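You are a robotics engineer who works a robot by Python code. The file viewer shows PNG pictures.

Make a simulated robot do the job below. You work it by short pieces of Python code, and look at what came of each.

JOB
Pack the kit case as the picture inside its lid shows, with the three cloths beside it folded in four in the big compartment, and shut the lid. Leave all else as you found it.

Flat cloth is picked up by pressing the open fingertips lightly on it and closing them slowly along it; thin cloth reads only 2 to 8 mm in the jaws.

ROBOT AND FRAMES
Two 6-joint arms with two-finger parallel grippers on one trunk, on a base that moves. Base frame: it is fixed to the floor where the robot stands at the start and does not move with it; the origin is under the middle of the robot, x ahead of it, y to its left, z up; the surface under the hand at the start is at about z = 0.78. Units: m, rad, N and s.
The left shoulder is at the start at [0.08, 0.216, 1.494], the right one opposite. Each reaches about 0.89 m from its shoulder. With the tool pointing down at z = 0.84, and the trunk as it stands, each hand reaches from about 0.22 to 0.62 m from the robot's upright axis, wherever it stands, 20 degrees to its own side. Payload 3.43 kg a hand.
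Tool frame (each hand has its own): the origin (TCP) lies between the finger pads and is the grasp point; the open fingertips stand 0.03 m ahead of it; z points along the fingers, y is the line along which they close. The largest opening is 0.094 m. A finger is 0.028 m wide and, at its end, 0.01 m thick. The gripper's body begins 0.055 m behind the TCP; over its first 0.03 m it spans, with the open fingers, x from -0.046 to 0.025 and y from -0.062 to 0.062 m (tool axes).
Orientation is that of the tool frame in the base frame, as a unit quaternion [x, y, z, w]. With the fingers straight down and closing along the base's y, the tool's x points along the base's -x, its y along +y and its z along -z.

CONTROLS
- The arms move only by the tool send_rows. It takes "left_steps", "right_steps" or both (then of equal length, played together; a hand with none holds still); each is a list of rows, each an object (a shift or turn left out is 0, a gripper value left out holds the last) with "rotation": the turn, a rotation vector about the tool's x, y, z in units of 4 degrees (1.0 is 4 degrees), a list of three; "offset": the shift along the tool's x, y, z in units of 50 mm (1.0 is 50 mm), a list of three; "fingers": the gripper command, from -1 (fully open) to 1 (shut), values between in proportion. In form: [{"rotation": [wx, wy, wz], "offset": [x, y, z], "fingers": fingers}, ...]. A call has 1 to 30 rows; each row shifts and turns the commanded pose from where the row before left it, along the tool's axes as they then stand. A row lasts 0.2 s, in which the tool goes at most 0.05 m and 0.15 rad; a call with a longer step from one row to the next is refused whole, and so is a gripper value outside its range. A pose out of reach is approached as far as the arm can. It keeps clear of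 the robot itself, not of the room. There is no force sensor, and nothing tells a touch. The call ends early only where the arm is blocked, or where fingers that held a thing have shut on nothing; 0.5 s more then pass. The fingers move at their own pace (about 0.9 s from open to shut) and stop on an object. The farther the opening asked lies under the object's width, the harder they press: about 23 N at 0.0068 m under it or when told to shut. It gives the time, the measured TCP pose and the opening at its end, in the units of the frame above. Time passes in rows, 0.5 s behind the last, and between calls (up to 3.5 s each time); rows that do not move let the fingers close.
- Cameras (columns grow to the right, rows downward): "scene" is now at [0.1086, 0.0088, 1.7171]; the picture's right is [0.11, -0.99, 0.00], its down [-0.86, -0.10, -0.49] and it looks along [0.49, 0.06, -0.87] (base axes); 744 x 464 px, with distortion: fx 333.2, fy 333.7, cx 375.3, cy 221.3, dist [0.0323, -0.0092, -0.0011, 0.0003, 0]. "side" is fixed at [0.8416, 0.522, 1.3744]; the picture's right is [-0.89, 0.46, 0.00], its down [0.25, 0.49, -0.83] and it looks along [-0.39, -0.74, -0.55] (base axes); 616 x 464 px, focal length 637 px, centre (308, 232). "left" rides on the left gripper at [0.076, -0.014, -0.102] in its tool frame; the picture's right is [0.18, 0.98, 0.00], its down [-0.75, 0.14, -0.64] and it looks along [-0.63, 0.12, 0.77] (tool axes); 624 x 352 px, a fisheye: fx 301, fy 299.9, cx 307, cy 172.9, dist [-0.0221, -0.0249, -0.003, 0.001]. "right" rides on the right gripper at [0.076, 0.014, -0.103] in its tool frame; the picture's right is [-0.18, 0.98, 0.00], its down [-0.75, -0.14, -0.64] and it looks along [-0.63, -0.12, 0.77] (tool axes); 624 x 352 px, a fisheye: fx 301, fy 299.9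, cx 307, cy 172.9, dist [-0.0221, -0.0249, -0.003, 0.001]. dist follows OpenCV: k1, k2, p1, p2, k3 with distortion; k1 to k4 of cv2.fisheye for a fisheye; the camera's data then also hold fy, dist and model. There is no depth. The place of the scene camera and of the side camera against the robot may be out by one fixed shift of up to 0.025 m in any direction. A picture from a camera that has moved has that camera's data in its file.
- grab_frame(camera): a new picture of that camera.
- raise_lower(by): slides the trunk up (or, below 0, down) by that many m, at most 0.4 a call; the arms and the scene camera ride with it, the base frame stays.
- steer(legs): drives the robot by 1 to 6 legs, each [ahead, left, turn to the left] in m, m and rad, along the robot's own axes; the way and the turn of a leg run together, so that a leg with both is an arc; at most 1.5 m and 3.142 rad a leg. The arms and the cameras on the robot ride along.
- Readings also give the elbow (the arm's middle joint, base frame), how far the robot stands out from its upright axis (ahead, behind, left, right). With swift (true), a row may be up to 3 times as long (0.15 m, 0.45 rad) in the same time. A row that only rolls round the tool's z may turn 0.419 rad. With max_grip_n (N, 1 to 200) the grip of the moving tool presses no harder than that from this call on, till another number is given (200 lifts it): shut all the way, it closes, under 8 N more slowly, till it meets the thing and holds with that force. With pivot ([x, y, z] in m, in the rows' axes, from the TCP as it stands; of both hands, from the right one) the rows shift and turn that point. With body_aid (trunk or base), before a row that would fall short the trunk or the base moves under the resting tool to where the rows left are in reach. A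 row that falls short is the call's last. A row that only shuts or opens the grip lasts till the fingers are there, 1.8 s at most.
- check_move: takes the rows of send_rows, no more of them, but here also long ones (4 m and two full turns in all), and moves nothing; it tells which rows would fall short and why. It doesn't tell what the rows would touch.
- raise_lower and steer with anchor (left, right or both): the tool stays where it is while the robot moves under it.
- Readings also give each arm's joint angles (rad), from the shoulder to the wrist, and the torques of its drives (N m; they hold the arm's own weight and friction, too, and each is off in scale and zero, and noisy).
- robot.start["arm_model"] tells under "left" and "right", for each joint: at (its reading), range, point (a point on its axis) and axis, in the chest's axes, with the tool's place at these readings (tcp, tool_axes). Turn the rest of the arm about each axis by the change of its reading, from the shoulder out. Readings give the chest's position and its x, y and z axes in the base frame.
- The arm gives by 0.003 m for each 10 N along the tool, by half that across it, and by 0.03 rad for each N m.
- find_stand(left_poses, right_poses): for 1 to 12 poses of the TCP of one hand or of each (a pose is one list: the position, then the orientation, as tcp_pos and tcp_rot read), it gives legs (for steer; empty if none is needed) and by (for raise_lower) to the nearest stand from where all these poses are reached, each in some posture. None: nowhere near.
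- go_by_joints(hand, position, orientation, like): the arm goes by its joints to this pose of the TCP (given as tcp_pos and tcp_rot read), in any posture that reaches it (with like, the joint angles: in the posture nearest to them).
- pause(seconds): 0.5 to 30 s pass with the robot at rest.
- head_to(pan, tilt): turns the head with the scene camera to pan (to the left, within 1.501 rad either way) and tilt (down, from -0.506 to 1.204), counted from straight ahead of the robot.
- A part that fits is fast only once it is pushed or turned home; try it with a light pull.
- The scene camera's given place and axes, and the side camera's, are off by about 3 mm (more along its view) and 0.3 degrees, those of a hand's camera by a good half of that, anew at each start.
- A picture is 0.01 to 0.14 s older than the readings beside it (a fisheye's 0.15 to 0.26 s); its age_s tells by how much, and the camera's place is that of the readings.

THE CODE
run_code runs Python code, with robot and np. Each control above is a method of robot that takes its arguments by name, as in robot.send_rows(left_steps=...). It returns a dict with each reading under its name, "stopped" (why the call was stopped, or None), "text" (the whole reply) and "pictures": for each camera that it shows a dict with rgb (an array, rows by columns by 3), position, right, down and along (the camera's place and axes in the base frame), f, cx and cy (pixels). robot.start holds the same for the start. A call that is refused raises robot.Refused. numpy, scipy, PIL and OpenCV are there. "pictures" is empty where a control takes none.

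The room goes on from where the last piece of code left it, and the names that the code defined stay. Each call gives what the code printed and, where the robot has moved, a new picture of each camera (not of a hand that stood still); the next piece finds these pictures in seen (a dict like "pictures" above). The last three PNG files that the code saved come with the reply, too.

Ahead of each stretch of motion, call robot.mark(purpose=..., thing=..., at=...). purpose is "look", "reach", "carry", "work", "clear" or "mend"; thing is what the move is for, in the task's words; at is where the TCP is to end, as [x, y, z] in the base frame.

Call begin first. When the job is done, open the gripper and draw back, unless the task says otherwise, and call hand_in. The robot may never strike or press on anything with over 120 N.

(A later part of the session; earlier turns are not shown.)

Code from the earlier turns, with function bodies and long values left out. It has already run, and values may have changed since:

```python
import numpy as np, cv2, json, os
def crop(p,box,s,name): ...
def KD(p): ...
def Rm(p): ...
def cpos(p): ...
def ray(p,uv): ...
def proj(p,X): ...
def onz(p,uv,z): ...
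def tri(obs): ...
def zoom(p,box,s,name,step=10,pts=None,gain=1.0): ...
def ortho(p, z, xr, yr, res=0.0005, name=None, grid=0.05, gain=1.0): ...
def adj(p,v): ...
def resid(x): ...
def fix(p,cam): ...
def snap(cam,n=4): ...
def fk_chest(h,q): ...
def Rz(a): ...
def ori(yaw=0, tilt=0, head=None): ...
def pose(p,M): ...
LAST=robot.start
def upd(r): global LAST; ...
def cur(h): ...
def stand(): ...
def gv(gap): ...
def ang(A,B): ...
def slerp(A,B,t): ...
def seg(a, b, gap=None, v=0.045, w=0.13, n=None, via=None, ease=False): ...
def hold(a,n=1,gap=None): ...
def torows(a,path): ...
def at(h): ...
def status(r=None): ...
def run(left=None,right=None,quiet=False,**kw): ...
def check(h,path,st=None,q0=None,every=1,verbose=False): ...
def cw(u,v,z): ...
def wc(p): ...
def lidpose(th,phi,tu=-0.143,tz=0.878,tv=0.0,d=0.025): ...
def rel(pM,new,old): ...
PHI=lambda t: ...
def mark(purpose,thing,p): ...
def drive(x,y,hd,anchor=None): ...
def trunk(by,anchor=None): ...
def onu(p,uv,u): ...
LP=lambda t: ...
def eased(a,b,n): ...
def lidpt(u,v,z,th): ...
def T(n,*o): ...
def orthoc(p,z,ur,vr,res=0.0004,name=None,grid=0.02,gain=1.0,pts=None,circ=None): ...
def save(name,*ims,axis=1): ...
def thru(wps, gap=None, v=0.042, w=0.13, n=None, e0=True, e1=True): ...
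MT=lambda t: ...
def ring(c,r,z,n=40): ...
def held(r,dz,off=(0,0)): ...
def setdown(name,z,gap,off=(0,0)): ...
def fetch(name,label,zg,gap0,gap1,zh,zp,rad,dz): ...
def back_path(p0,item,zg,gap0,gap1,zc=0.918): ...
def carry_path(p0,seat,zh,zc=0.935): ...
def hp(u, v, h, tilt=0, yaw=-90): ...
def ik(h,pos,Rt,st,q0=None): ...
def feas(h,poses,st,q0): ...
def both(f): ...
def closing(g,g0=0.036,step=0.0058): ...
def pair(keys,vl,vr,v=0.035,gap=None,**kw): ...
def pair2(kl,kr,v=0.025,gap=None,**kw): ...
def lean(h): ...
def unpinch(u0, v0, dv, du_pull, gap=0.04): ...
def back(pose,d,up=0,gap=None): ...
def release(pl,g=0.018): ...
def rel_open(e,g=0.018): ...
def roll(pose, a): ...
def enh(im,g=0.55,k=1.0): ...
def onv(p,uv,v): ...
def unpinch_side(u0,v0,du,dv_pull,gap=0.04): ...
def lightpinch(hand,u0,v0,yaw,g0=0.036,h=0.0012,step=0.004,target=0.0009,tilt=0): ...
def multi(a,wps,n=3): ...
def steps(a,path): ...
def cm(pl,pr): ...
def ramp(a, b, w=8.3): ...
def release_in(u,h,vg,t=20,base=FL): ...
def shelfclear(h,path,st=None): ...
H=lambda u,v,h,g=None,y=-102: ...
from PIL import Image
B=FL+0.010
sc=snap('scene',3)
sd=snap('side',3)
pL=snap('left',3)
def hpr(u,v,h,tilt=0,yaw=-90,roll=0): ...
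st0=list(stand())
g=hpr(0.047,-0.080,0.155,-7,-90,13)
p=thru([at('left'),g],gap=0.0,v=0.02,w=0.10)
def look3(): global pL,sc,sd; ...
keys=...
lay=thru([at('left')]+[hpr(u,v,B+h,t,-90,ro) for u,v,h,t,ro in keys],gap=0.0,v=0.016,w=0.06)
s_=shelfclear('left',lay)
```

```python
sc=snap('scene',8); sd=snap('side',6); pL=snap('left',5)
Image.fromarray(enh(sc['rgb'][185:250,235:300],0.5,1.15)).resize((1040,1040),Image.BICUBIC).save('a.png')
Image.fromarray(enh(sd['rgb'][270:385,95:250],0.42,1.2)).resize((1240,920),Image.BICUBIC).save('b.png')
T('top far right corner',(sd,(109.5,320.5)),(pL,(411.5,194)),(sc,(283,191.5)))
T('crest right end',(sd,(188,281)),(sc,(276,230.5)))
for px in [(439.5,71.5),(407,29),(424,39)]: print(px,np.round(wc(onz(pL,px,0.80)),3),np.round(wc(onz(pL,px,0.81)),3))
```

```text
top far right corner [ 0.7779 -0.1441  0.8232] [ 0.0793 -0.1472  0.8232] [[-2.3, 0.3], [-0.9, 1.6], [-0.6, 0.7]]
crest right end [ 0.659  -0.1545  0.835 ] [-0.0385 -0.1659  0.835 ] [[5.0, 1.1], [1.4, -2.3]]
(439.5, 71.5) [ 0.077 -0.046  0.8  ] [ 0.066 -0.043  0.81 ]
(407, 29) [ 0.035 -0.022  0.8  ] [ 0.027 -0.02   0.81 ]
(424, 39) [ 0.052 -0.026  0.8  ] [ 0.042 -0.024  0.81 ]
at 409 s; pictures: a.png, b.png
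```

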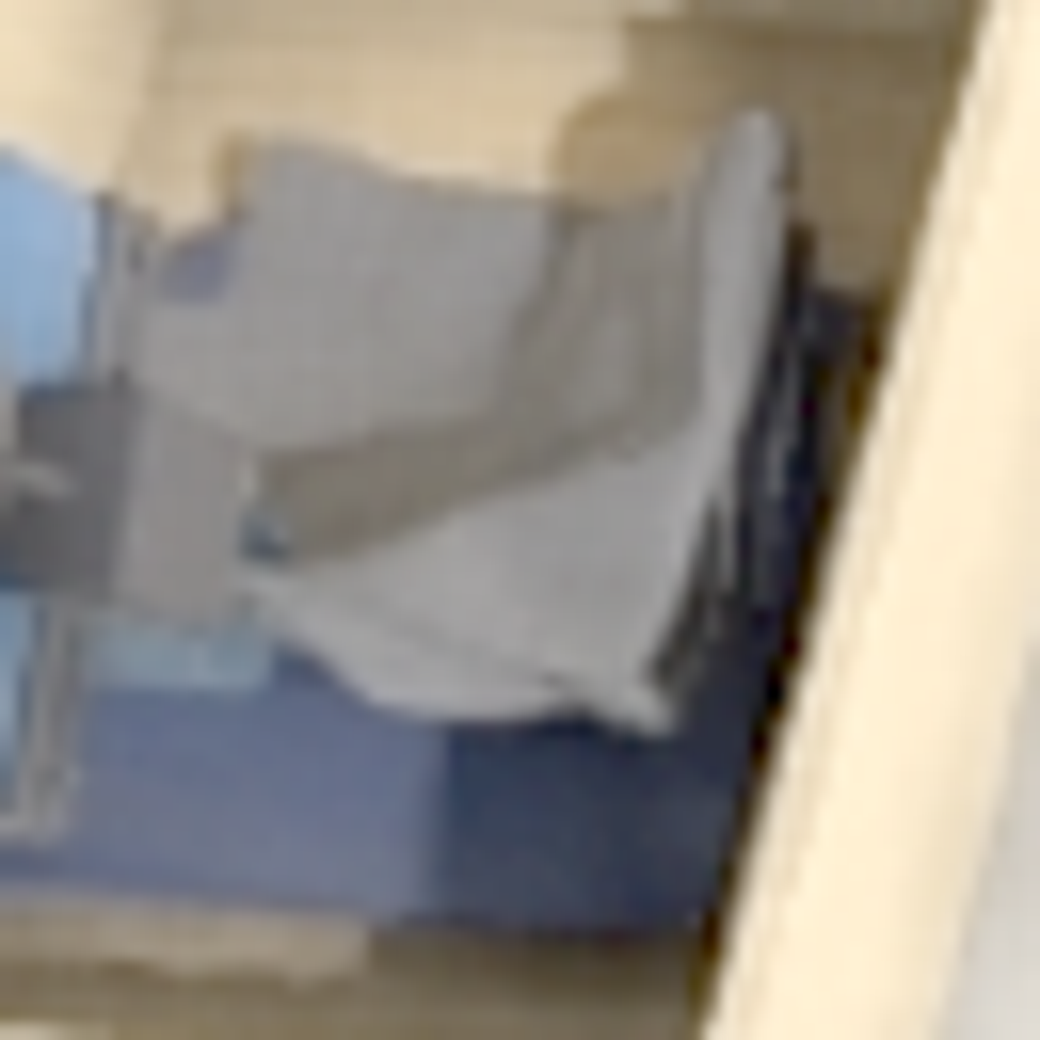

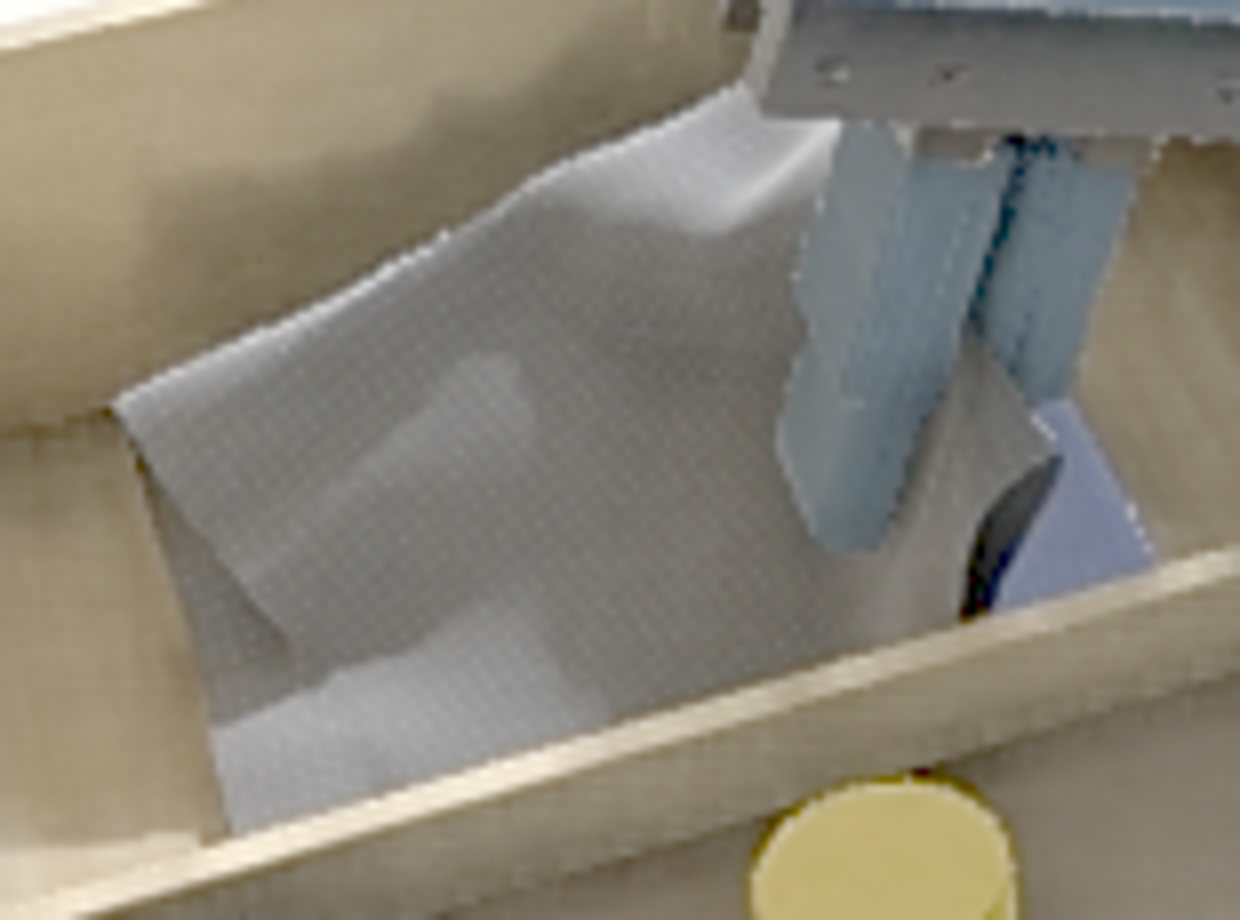

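```python
p=release_in(-0.027,0.024,-0.075,t=20,base=B)
print(steps(at('left'),p)); check('left',p)
mark('clear','grey cloth, let go and smooth its fold',p[-1][0])
run(left=p)
look3()
```

```text
(np.float64(0.0281), np.float64(0.0))
left rows 10 worst 0.0000 qmin [ 0.51 -0.03  0.    1.71  0.17 -1.75 -2.11] qmax [ 0.56  0.06  0.    2.02  0.18 -1.46 -2.06] elbow zmin 1.02 max dq 0.09
left p=[ 0.6306 -0.0613  0.9413] gap=0.0278 q=[0.548, 0.031, 0.0, 2.026, 0.178, -1.747, -2.056] tq=[0.84, 11.4, 0.9, 9.94, 0.47, 0.66, -0.05] err=[-0.0001  0.0001  0.0001] 0.007
right p=[ 0.5028 -0.6296  0.9091] gap=0.0303 q=[-0.183, -0.41, 0.0, 2.302, -0.072, -1.487, 1.567] tq=[0.63, 2.19, 0.66, 5.04, -0.06, 0.42, -0.16] err=[ 0.0009 -0.0008  0.0017] 0.006
stand [0.1568, -0.4258, -0.073, 1.3789] t 411.5 stopped None
at 411 s; pictures: scene, left, side, a.png, b.png, c.png
```

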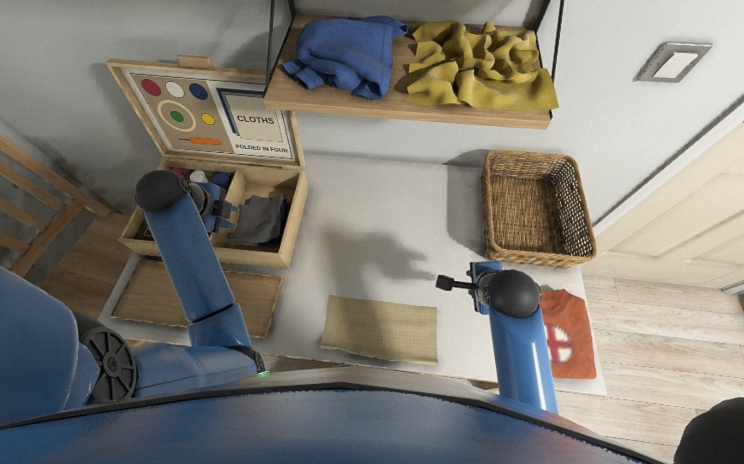

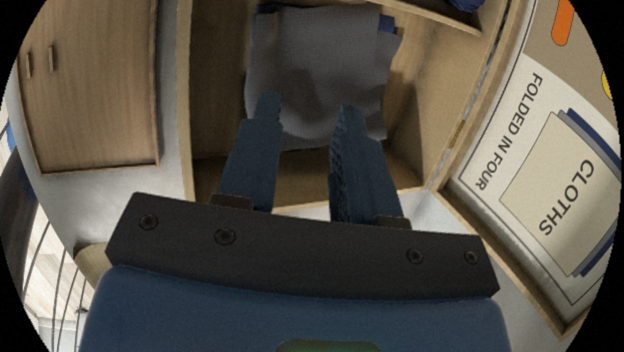

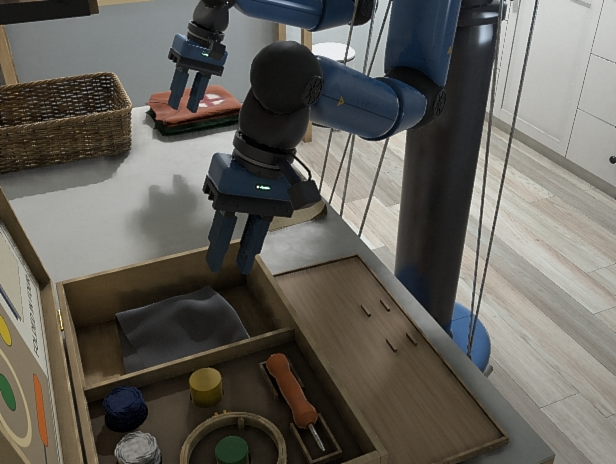

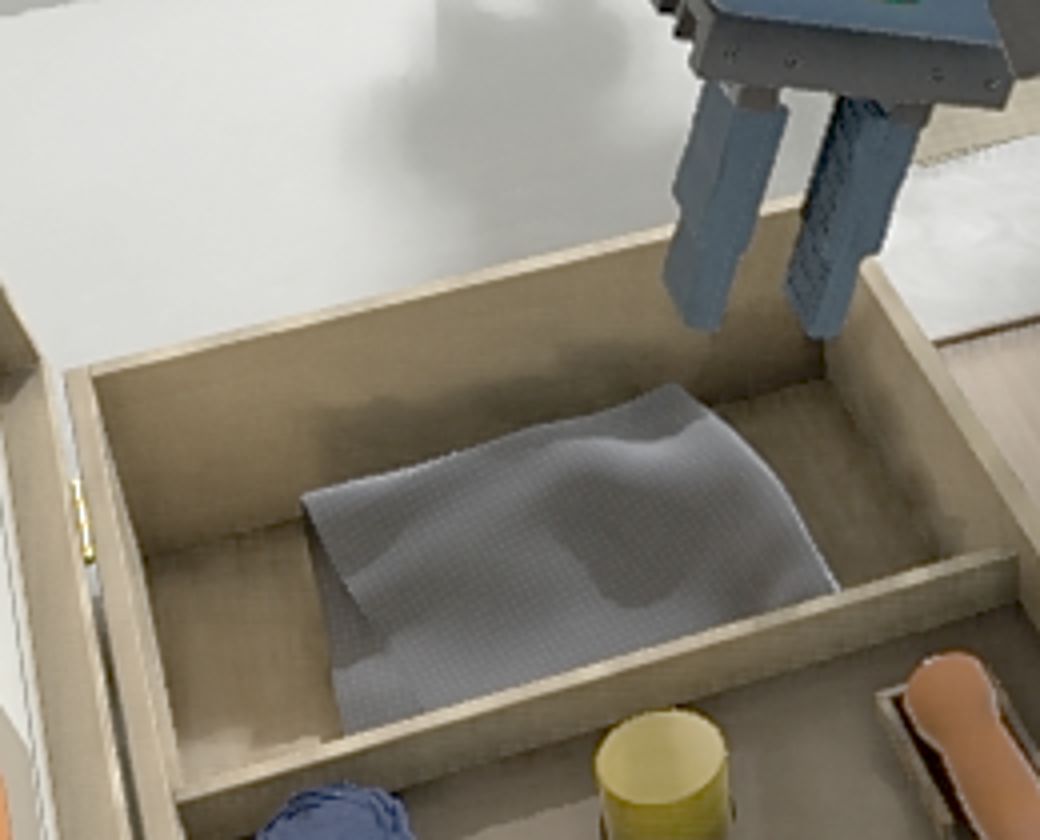

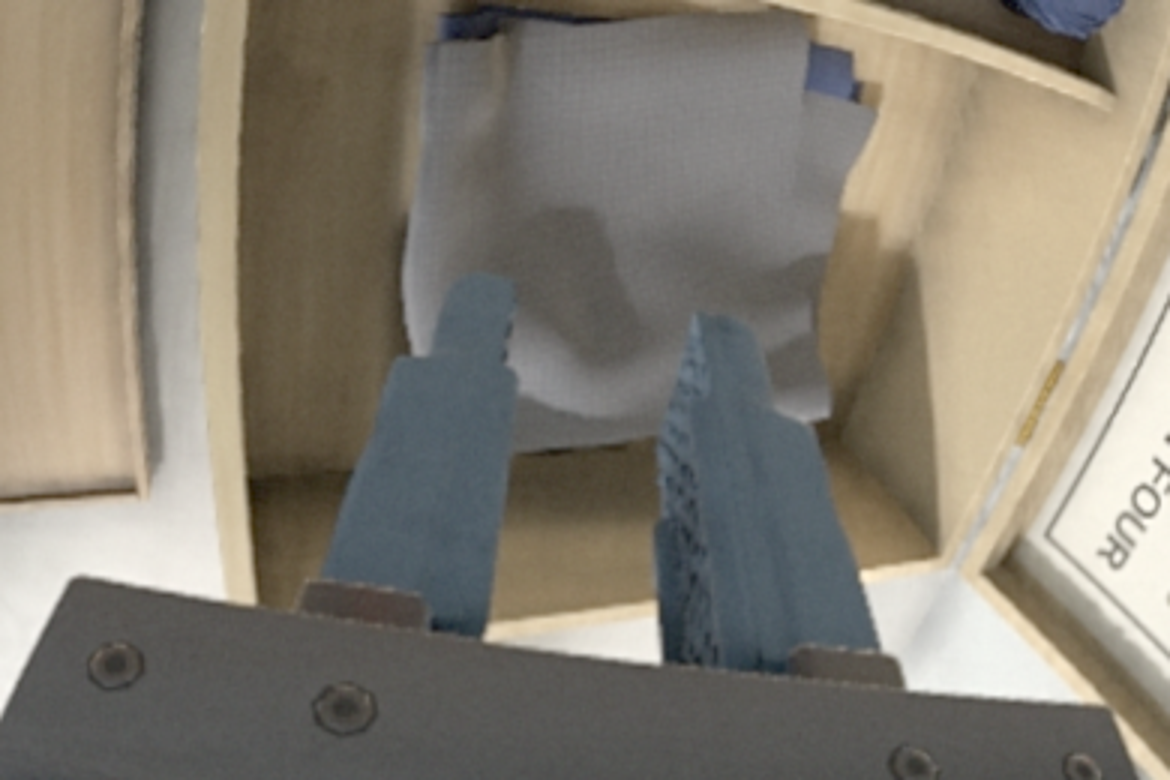

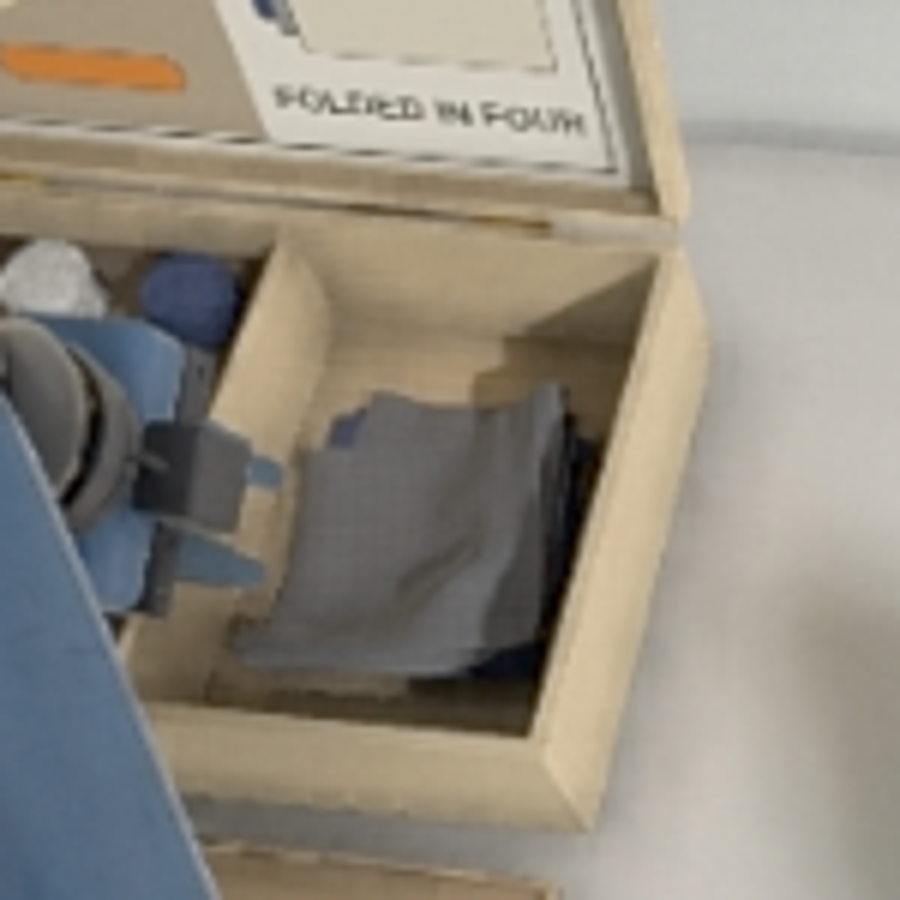

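```python
sc=snap('scene',8); sd=snap('side',6); pL=snap('left',6)
a=orthoc(pL,0.81,(-0.13,0.13),(-0.2,0.0),0.00025,'a.png',0.02,1.6)
b=orthoc(sc,0.81,(-0.13,0.13),(-0.2,0.0),0.00025,'b.png',0.02,1.5)
T('far right corner',(sd,(115.5,314)),(pL,(386.5,139)),(sc,(283,194)))
T('ply1 corner',(pL,(379.5,4)),(sc,(241.5,205.5)))
T('ply2 corner',(pL,(402,36)),(sc,(252.5,195)))
T('crest left',(pL,(252.5,14.5)),(sc,(231,241)))
T('crest right',(sd,(208,286)),(sc,(279.5,236.5)))
Image.fromarray(enh(pL['rgb'][0:170,220:430],0.5,1.25)).resize((1260,1020),Image.BICUBIC).save('c.png')
```

```text
far right corner [ 0.7682 -0.1472  0.8288] [ 0.0699 -0.151   0.8288] [[-2.0, -0.4], [-2.2, 0.0], [-0.6, -0.0]]
ply1 corner [ 0.7622 -0.0163  0.7721] [ 0.0547 -0.0209  0.7721] [[-0.5, -0.1], [-0.0, -0.2]]
ply2 corner [ 0.791  -0.0458  0.784 ] [ 0.0856 -0.0482  0.784 ] [[0.0, 0.0], [-0.0, -0.0]]
crest left [ 0.6319 -0.03    0.8041] [-0.0742 -0.0436  0.8041] [[1.3, 0.5], [-0.2, 0.4]]
crest right [ 0.6405 -0.1581  0.8197] [-0.0568 -0.1708  0.8197] [[-1.8, -0.4], [-0.5, 0.8]]
at 411 s; pictures: a.png, b.png, c.png
```

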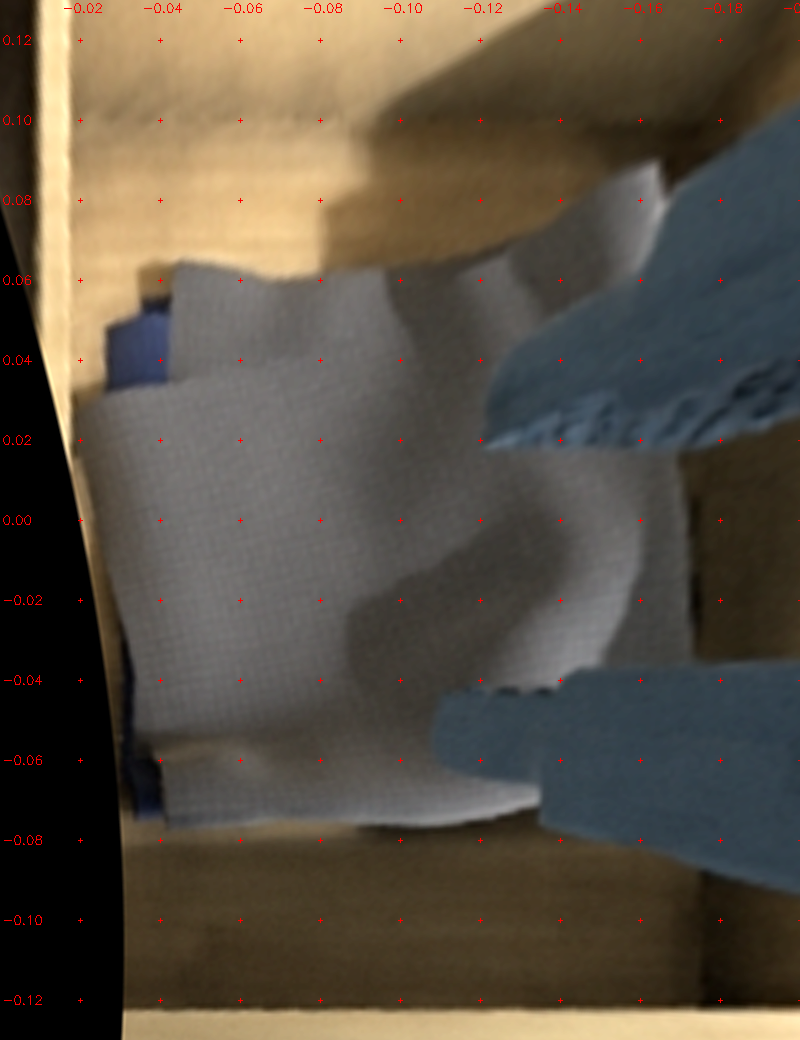

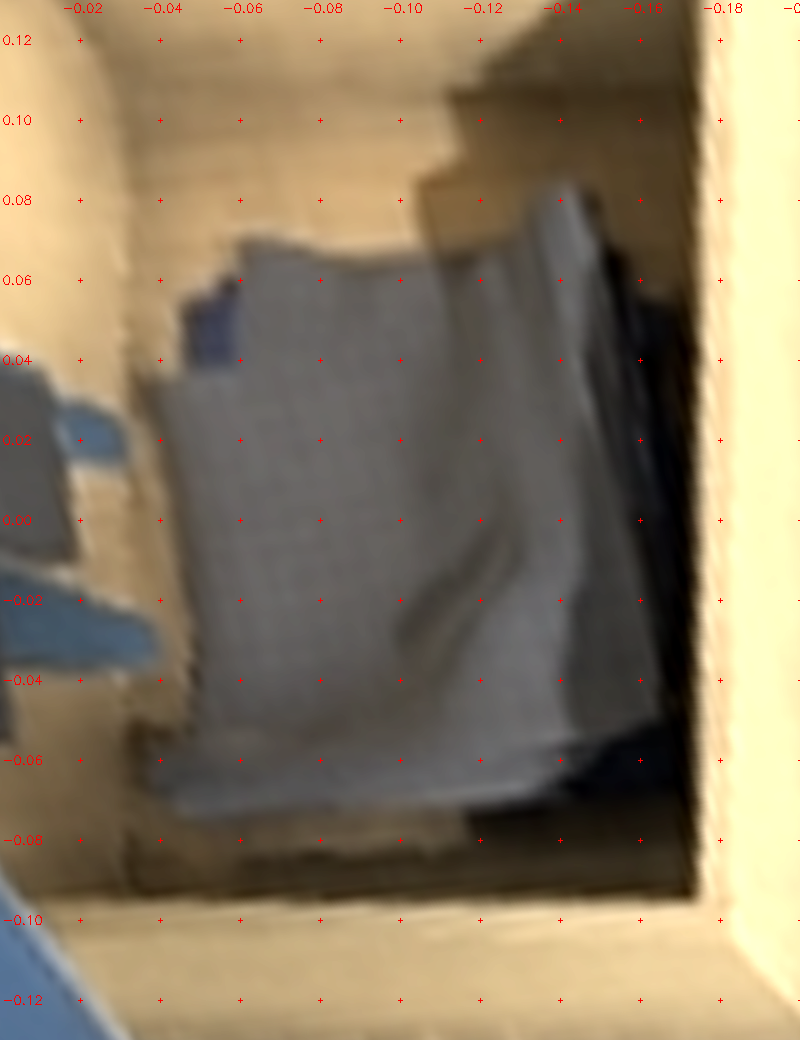

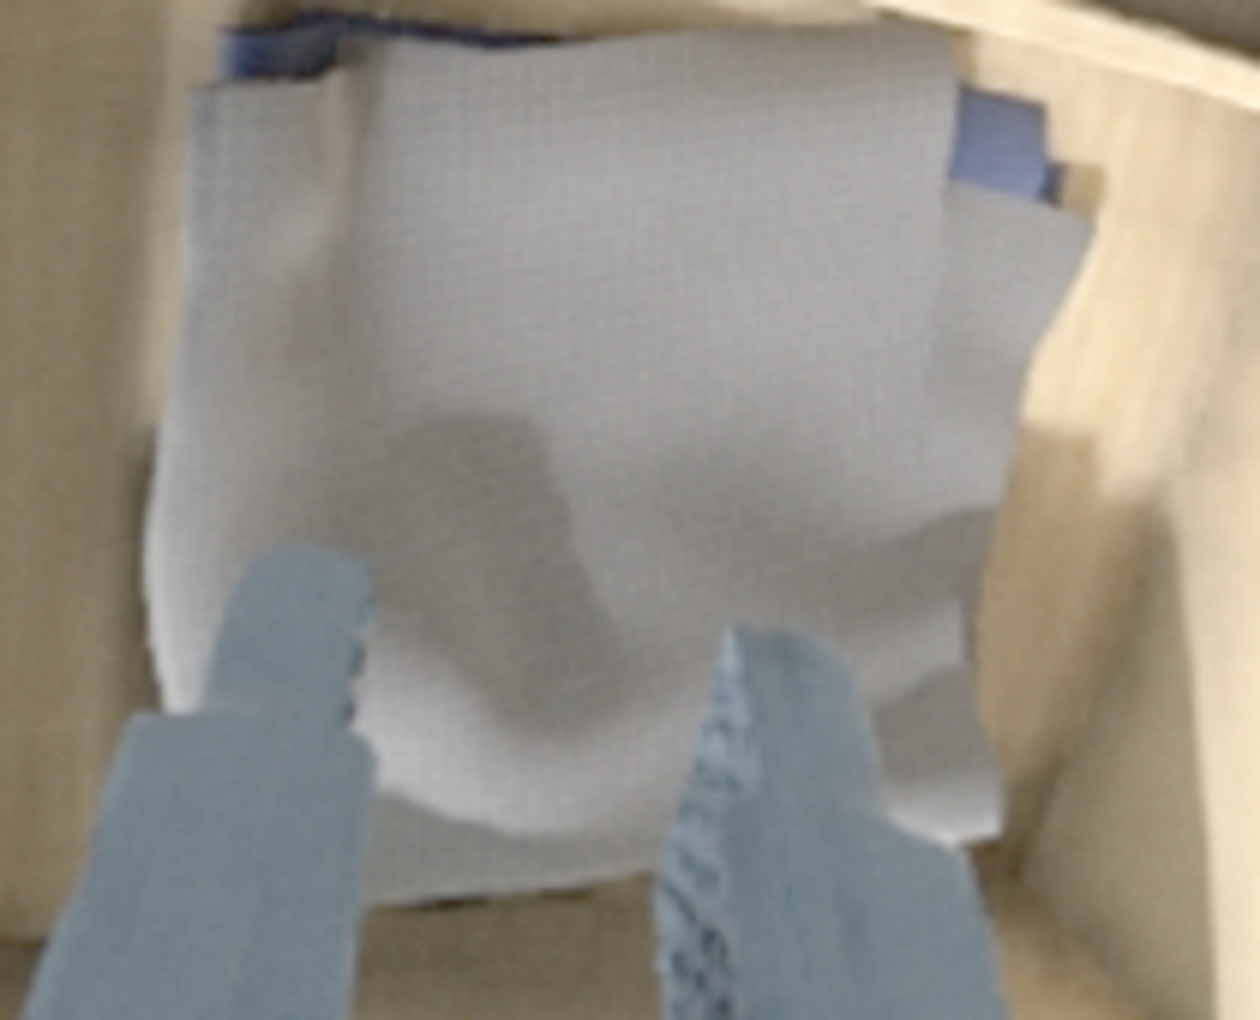

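```python
pR=snap('right',4)
orthoc(sc,0.783,(-0.36,-0.15),(-0.62,-0.29),0.0003,'a.png',0.02,1.2)
zoom(sd,(200,135,345,245),8,'b.png',step=10,gain=1.4)
zoom(sc,(310,285,450,380),8,'c.png',step=10)
```

```text
at 411 s; pictures: a.png, b.png, c.png
```

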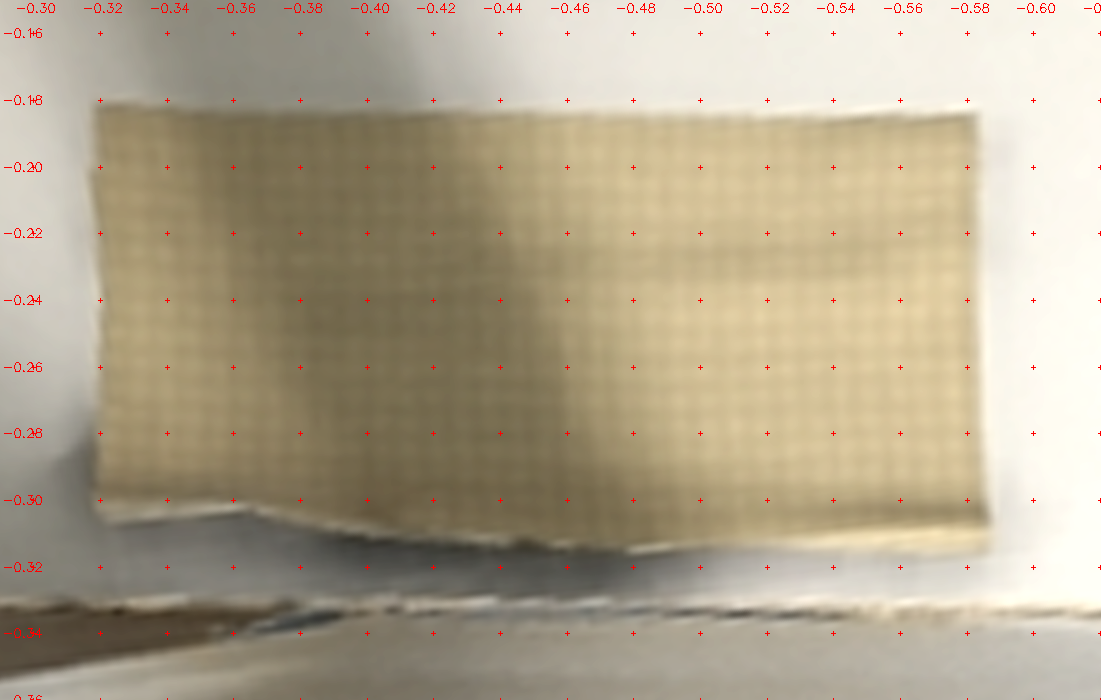

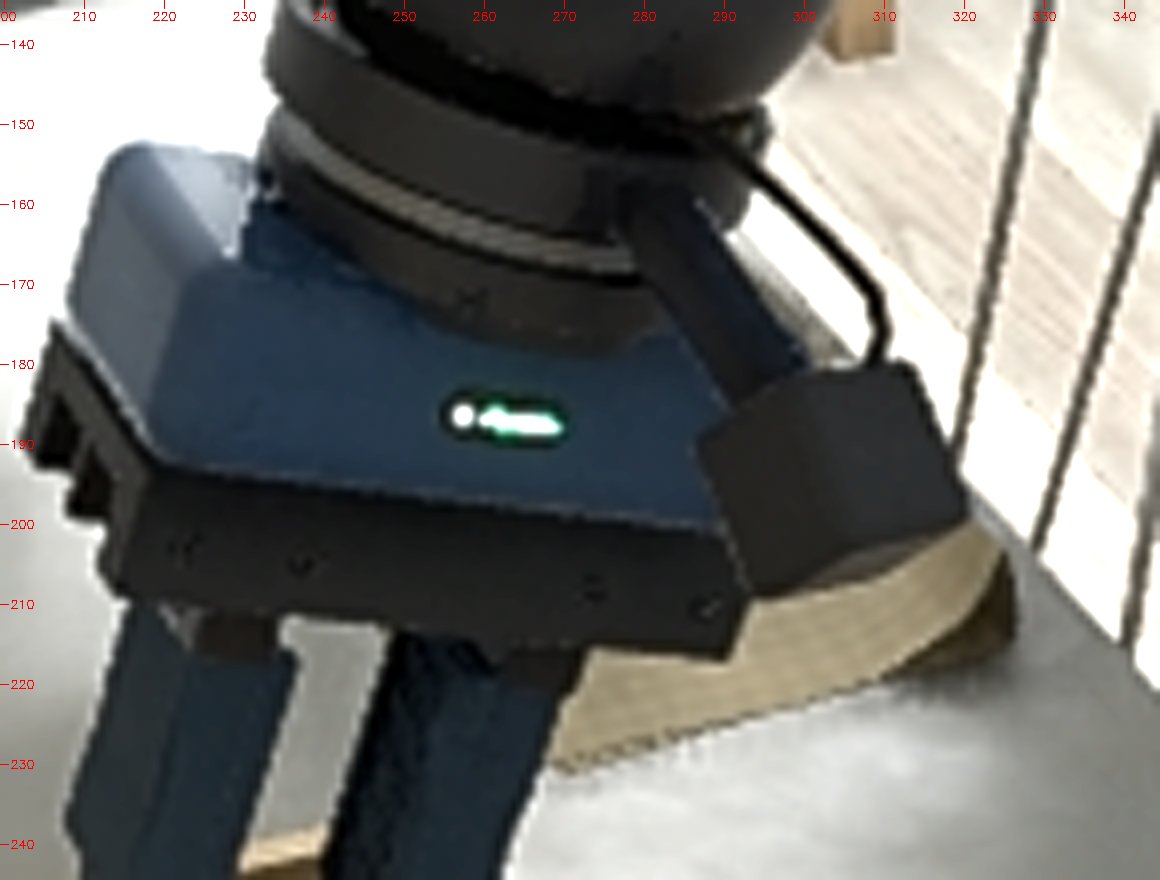

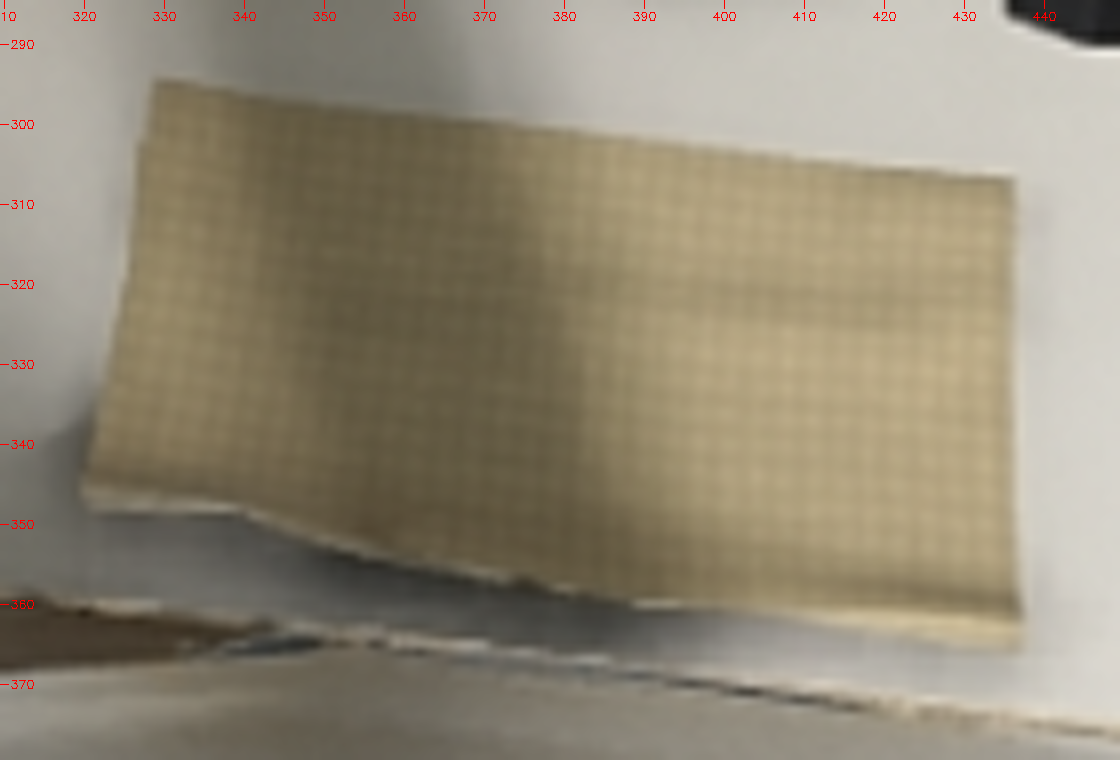

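```python
st0=list(stand()); HD=np.array([np.cos(st0[2]),np.sin(st0[2]),0])
vb=-0.4515
def emu(path,d,dz): return [(p+HD*d-np.array([0,0,dz]),M,g) for p,M,g in path]
def plan(d,dz):
    sh=-HD*d+np.array([0,0,dz])
    l0=(at('left')[0]+sh,at('left')[1]); r0=(at('right')[0]+sh,at('right')[1])
    pr=thru([r0,hp(-0.30,-0.54,0.09+dz*0.5,10,-35),hp(-0.308,vb,0.035,2,0),hp(-0.315,vb,0.0005,2,0)],gap=0.06,n=8)
    pl=thru([l0,hp(-0.21,-0.20,0.14+dz*0.5,10,-125),hp(-0.17,-0.33,0.13,-5,-160)],gap=0.08,n=8)
    pr+=thru([pr[-1][:2],hp(-0.312,vb,0.03,15,0),hp(-0.308,vb,0.055,30,0)],gap=0.0,n=6)
    pl+=thru([pl[-1][:2],hp(-0.17,-0.40,0.125,-10,-175),hp(-0.21,vb,0.10,-12,-180)],gap=0.08,n=6)
    pl+=thru([pl[-1][:2],hp(-0.255,vb,0.045,-10,-180)],gap=0.08,n=4); pr+=hold(pr[-1],4)
    pr+=thru([pr[-1][:2],hp(-0.328,vb-0.002,0.085,30,-2),hp(-0.34,vb-0.09,0.11,28,-28),hp(-0.33,vb-0.18,0.11,24,-60)],gap=0.03,n=8)
    pl+=hold(pl[-1],3)+thru([pl[-1][:2],hp(-0.257,vb,0.12,0,-180)],gap=0,n=5)
    return pl,pr
for d,dz in [(0.15,0),(0.18,0),(0.13,0.115),(0.15,0.115),(0.18,0.115),(0.15,0.06)]:
    pl,pr=plan(d,dz); print('----',d,dz)
    st=[st0[0]-HD[0]*d,st0[1]-HD[1]*d,st0[2],st0[3]+dz]
    check('left',pl,st);check('right',pr,st)
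    cm(emu(pl,d,dz),emu(pr,d,dz))
```

```text
---- 0.15 0
   [ 0.4863 -0.2213  0.9484] e=0.0014 [ 0.04  0.1   0.    2.01  0.02 -2.01 -2.42] elbow [ 0.17 -0.21  1.02] wrist [ 0.47 -0.22  1.15]
   [ 0.4977 -0.2579  0.9458] e=0.0098 [-0.05  0.15  0.    1.92  0.02 -2.01 -2.5 ] elbow [ 0.19 -0.22  1.03] wrist [ 0.49 -0.25  1.14]
   [ 0.5112 -0.2912  0.9423] e=0.0154 [-0.13  0.22  0.    1.8   0.02 -2.01 -2.57] elbow [ 0.22 -0.23  1.03] wrist [ 0.51 -0.29  1.14]
   [ 0.519  -0.3092  0.9399] e=0.0174 [-0.16  0.27  0.    1.72  0.02 -2.01 -2.62] elbow [ 0.23 -0.24  1.04] wrist [ 0.53 -0.31  1.13]
   [ 0.5189 -0.3228  0.9397] e=0.0193 [-0.19  0.28  0.    1.69  0.03 -2.01 -2.65] elbow [ 0.23 -0.24  1.04] wrist [ 0.53 -0.32  1.13]
   [ 0.5184 -0.3461  0.9383] e=0.0213 [-0.24  0.31  0.    1.64  0.04 -2.01 -2.69] elbow [ 0.24 -0.25  1.05] wrist [ 0.54 -0.34  1.13]
   [ 0.5168 -0.3781  0.9347] e=0.0206 [-0.3   0.36  0.    1.55  0.06 -2.01 -2.73] elbow [ 0.25 -0.26  1.05] wrist [ 0.54 -0.38  1.13]
   [ 0.5015 -0.4053  0.9247] e=0.0174 [-0.36  0.36  0.    1.52  0.08 -2.01 -2.72] elbow [ 0.25 -0.27  1.05] wrist [ 0.54 -0.41  1.12]
   [ 0.4853 -0.4193  0.9156] e=0.0146 [-0.4   0.34  0.    1.53  0.09 -2.01 -2.7 ] elbow [ 0.24 -0.28  1.05] wrist [ 0.52 -0.42  1.11]
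   [ 0.4742 -0.4279  0.9093] e=0.0123 [-0.42  0.33  0.    1.53  0.1  -2.01 -2.68] elbow [ 0.24 -0.28  1.05] wrist [ 0.51 -0.43  1.1 ]
   [ 0.4633 -0.4271  0.8963] e=0.0055 [-0.44  0.3   0.    1.55  0.1  -2.01 -2.67] elbow [ 0.23 -0.27  1.04] wrist [ 0.5  -0.43  1.09]
   [ 0.4221 -0.4242  0.9198] e=0.0030 [-0.52  0.13  0.    1.86  0.01 -2.01 -2.61] elbow [ 0.17 -0.25  1.02] wrist [ 0.43 -0.42  1.12]
   [ 0.4211 -0.4242  0.93  ] e=0.0057 [-0.53  0.12  0.    1.91  0.   -2.01 -2.61] elbow [ 0.17 -0.25  1.02] wrist [ 0.42 -0.42  1.13]
   [ 0.4211 -0.4242  0.93  ] e=0.0057 [-0.53  0.12  0.    1.91  0.   -2.01 -2.61] elbow [ 0.17 -0.25  1.02] wrist [ 0.42 -0.42  1.13]
left rows 26 worst 0.0213 qmin [-0.53  0.02  0.    1.52  0.   -2.01 -2.73] qmax [ 0.47  0.36  0.    2.08  0.14 -1.79 -2.12] elbow zmin 1.02 max dq 0.12
right rows 26 worst 0.0000 qmin [-1.01 -0.49  0.    1.68 -0.44 -1.84  0.7 ] qmax [-0.27  0.02  0.    2.38 -0.02 -1.45  1.5 ] elbow zmin 1.01 max dq 0.16
left hand would fall short: row 6, 7, 8, 9, 10, 11, 12, 13, 14, 15, 26 (row 6: joint 5 at its end (1 is at the shoulder); short by 0.035 m and 0.157 rad; the last pose is in reach with the trunk moved by 0.05 m; with body_aid the robot looks for a place from which the rows are in reach)
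---- 0.18 0
   [ 0.5031 -0.2582  0.9458] e=0.0034 [-0.04  0.26  0.    1.78  0.02 -2.01 -2.5 ] elbow [ 0.2  -0.22  1.04] wrist [ 0.5  -0.25  1.15]
   [ 0.5133 -0.2913  0.9423] e=0.0081 [-0.12  0.32  0.    1.67  0.02 -2.01 -2.58] elbow [ 0.22 -0.23  1.05] wrist [ 0.52 -0.29  1.14]
   [ 0.519  -0.3092  0.9399] e=0.0095 [-0.15  0.37  0.    1.59  0.02 -2.01 -2.63] elbow [ 0.23 -0.24  1.05] wrist [ 0.53 -0.31  1.14]
   [ 0.5189 -0.3228  0.9397] e=0.0110 [-0.18  0.38  0.    1.56  0.02 -2.01 -2.66] elbow [ 0.24 -0.25  1.06] wrist [ 0.54 -0.32  1.14]
   [ 0.5184 -0.3461  0.9383] e=0.0122 [-0.22  0.41  0.    1.5   0.04 -2.01 -2.71] elbow [ 0.24 -0.26  1.06] wrist [ 0.54 -0.35  1.13]
   [ 0.5168 -0.3781  0.9347] e=0.0105 [-0.28  0.46  0.    1.41  0.06 -2.01 -2.75] elbow [ 0.25 -0.27  1.07] wrist [ 0.55 -0.38  1.13]
   [ 0.5015 -0.4053  0.9247] e=0.0074 [-0.34  0.46  0.    1.39  0.07 -2.01 -2.74] elbow [ 0.25 -0.28  1.07] wrist [ 0.54 -0.41  1.12]
   [ 0.4853 -0.4193  0.9156] e=0.0053 [-0.38  0.44  0.    1.4   0.08 -2.01 -2.72] elbow [ 0.24 -0.28  1.07] wrist [ 0.53 -0.42  1.11]
   [ 0.4742 -0.4279  0.9093] e=0.0035 [-0.4   0.42  0.    1.41  0.09 -2.01 -2.71] elbow [ 0.23 -0.29  1.06] wrist [ 0.52 -0.43  1.11]
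   [ 0.4211 -0.4242  0.93  ] e=0.0016 [-0.49  0.2   0.    1.81  0.   -2.01 -2.65] elbow [ 0.16 -0.26  1.03] wrist [ 0.42 -0.42  1.13]
   [ 0.4211 -0.4242  0.93  ] e=0.0016 [-0.49  0.2   0.    1.81  0.   -2.01 -2.65] elbow [ 0.16 -0.26  1.03] wrist [ 0.42 -0.42  1.13]
left rows 26 worst 0.0122 qmin [-0.49  0.04  0.    1.39  0.   -2.01 -2.75] qmax [ 0.47  0.46  0.    2.04  0.14 -1.78 -2.11] elbow zmin 1.02 max dq 0.12
right rows 26 worst 0.0000 qmin [-0.93 -0.41  0.    1.61 -0.41 -1.83  0.65] qmax [-0.26  0.08  0.    2.32 -0.02 -1.42  1.48] elbow zmin 1.01 max dq 0.16
left hand would fall short: row 6, 7, 8, 9, 10, 11, 12, 13, 14 (row 6: joint 5 at its end (1 is at the shoulder); short by 0.007 m and 0.035 rad; another posture of the arm reaches the last pose; with body_aid the robot looks for a place from which the rows are in reach)
---- 0.13 0.115
left rows 26 worst 0.0000 qmin [-0.56 -0.07  0.    1.24  0.   -1.79 -2.73] qmax [ 0.48  0.31  0.    2.06  0.14 -1.56 -2.13] elbow zmin 1.13 max dq 0.16
right rows 26 worst 0.0000 qmin [-1.08 -0.55  0.    1.29 -0.49 -1.62  0.75] qmax [-0.28  0.02  0.    2.27 -0.02 -1.11  1.5 ] elbow zmin 1.13 max dq 0.26
every row is in reach
---- 0.15 0.115
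left rows 26 worst 0.0000 qmin [-0.53 -0.02  0.    1.16  0.   -1.78 -2.75] qmax [ 0.47  0.37  0.    2.03  0.14 -1.55 -2.12] elbow zmin 1.13 max dq 0.17
right rows 26 worst 0.0000 qmin [-1.01 -0.5   0.    1.24 -0.47 -1.63  0.71] qmax [-0.28  0.06  0.    2.26 -0.02 -1.12  1.5 ] elbow zmin 1.13 max dq 0.27
every row is in reach
---- 0.18 0.115
left rows 26 worst 0.0000 qmin [-0.49  0.02  0.    1.02  0.   -1.75 -2.77] qmax [ 0.47  0.47  0.    2.01  0.14 -1.51 -2.12] elbow zmin 1.13 max dq 0.17
right rows 26 worst 0.0000 qmin [-0.93 -0.42  0.    1.15 -0.45 -1.63  0.66] qmax [-0.26  0.14  0.    2.24 -0.02 -1.09  1.48] elbow zmin 1.13 max dq 0.28
every row is in reach
---- 0.15 0.06
left rows 26 worst 0.0000 qmin [-0.53  0.    0.    1.36  0.   -1.93 -2.74] qmax [ 0.47  0.36  0.    2.05  0.14 -1.73 -2.12] elbow zmin 1.08 max dq 0.14
right rows 26 worst 0.0000 qmin [-1.01 -0.51  0.    1.47 -0.45 -1.71  0.71] qmax [-0.27  0.02  0.    2.27 -0.02 -1.28  1.5 ] elbow zmin 1.07 max dq 0.21
every row is in reach
at 411 s; pictures: scene, side
```

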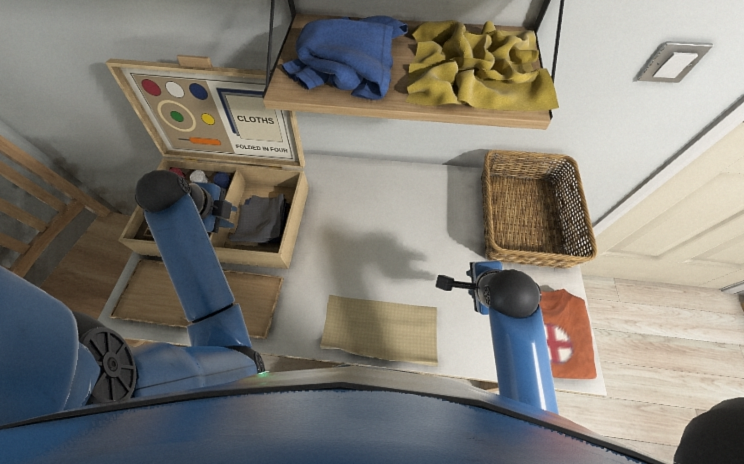

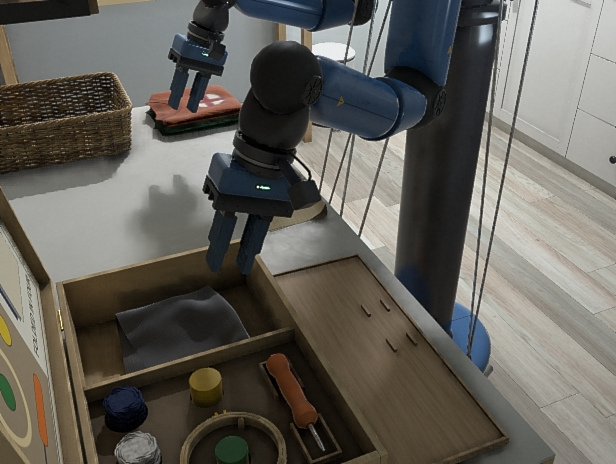

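```python
mark('reach','beige cloth',hp(-0.315,vb,0.0005,2,0)[0])
drive(st0[0]-HD[0]*0.14,st0[1]-HD[1]*0.14,st0[2])
trunk(0.115,anchor='both')
sc=snap('scene',6); sd=snap('side',6)
zoom(sd,(200,135,345,245),8,'b.png',step=10,gain=1.3)
orthoc(sc,0.783,(-0.36,-0.15),(-0.62,-0.29),0.0003,'a.png',0.02,1.2)
```

```text
left p=[ 0.4914 -0.0509  0.9412] gap=0.0278 q=[0.55, 0.033, 0.0, 2.025, 0.178, -1.747, -2.058] tq=[0.87, 11.07, 0.6, 10.72, 0.43, 0.65, -0.06]
right p=[ 0.3627 -0.619   0.909 ] gap=0.0303 q=[-0.185, -0.414, 0.0, 2.304, -0.072, -1.485, 1.569] tq=[0.71, 2.08, 0.8, 5.01, -0.09, 0.51, -0.15]
stand [0.0182, -0.4105, -0.077, 1.379] t 413.4 stopped None
left p=[ 0.4921 -0.0509  0.9401] gap=0.0278 q=[0.548, -0.026, 0.0, 1.723, 0.178, -1.393, -2.121] tq=[0.54, 9.69, 0.96, 10.65, 0.28, 0.52, -0.05]
right p=[ 0.3637 -0.6189  0.9082] gap=0.0303 q=[-0.185, -0.419, 0.0, 1.948, -0.079, -1.124, 1.599] tq=[0.57, 1.64, 0.84, 5.14, -0.05, 0.42, -0.18]
stand [0.0185, -0.4106, -0.077, 1.4926] t 415.6 stopped None
at 416 s; pictures: scene, right, left, side, b.png, a.png
```

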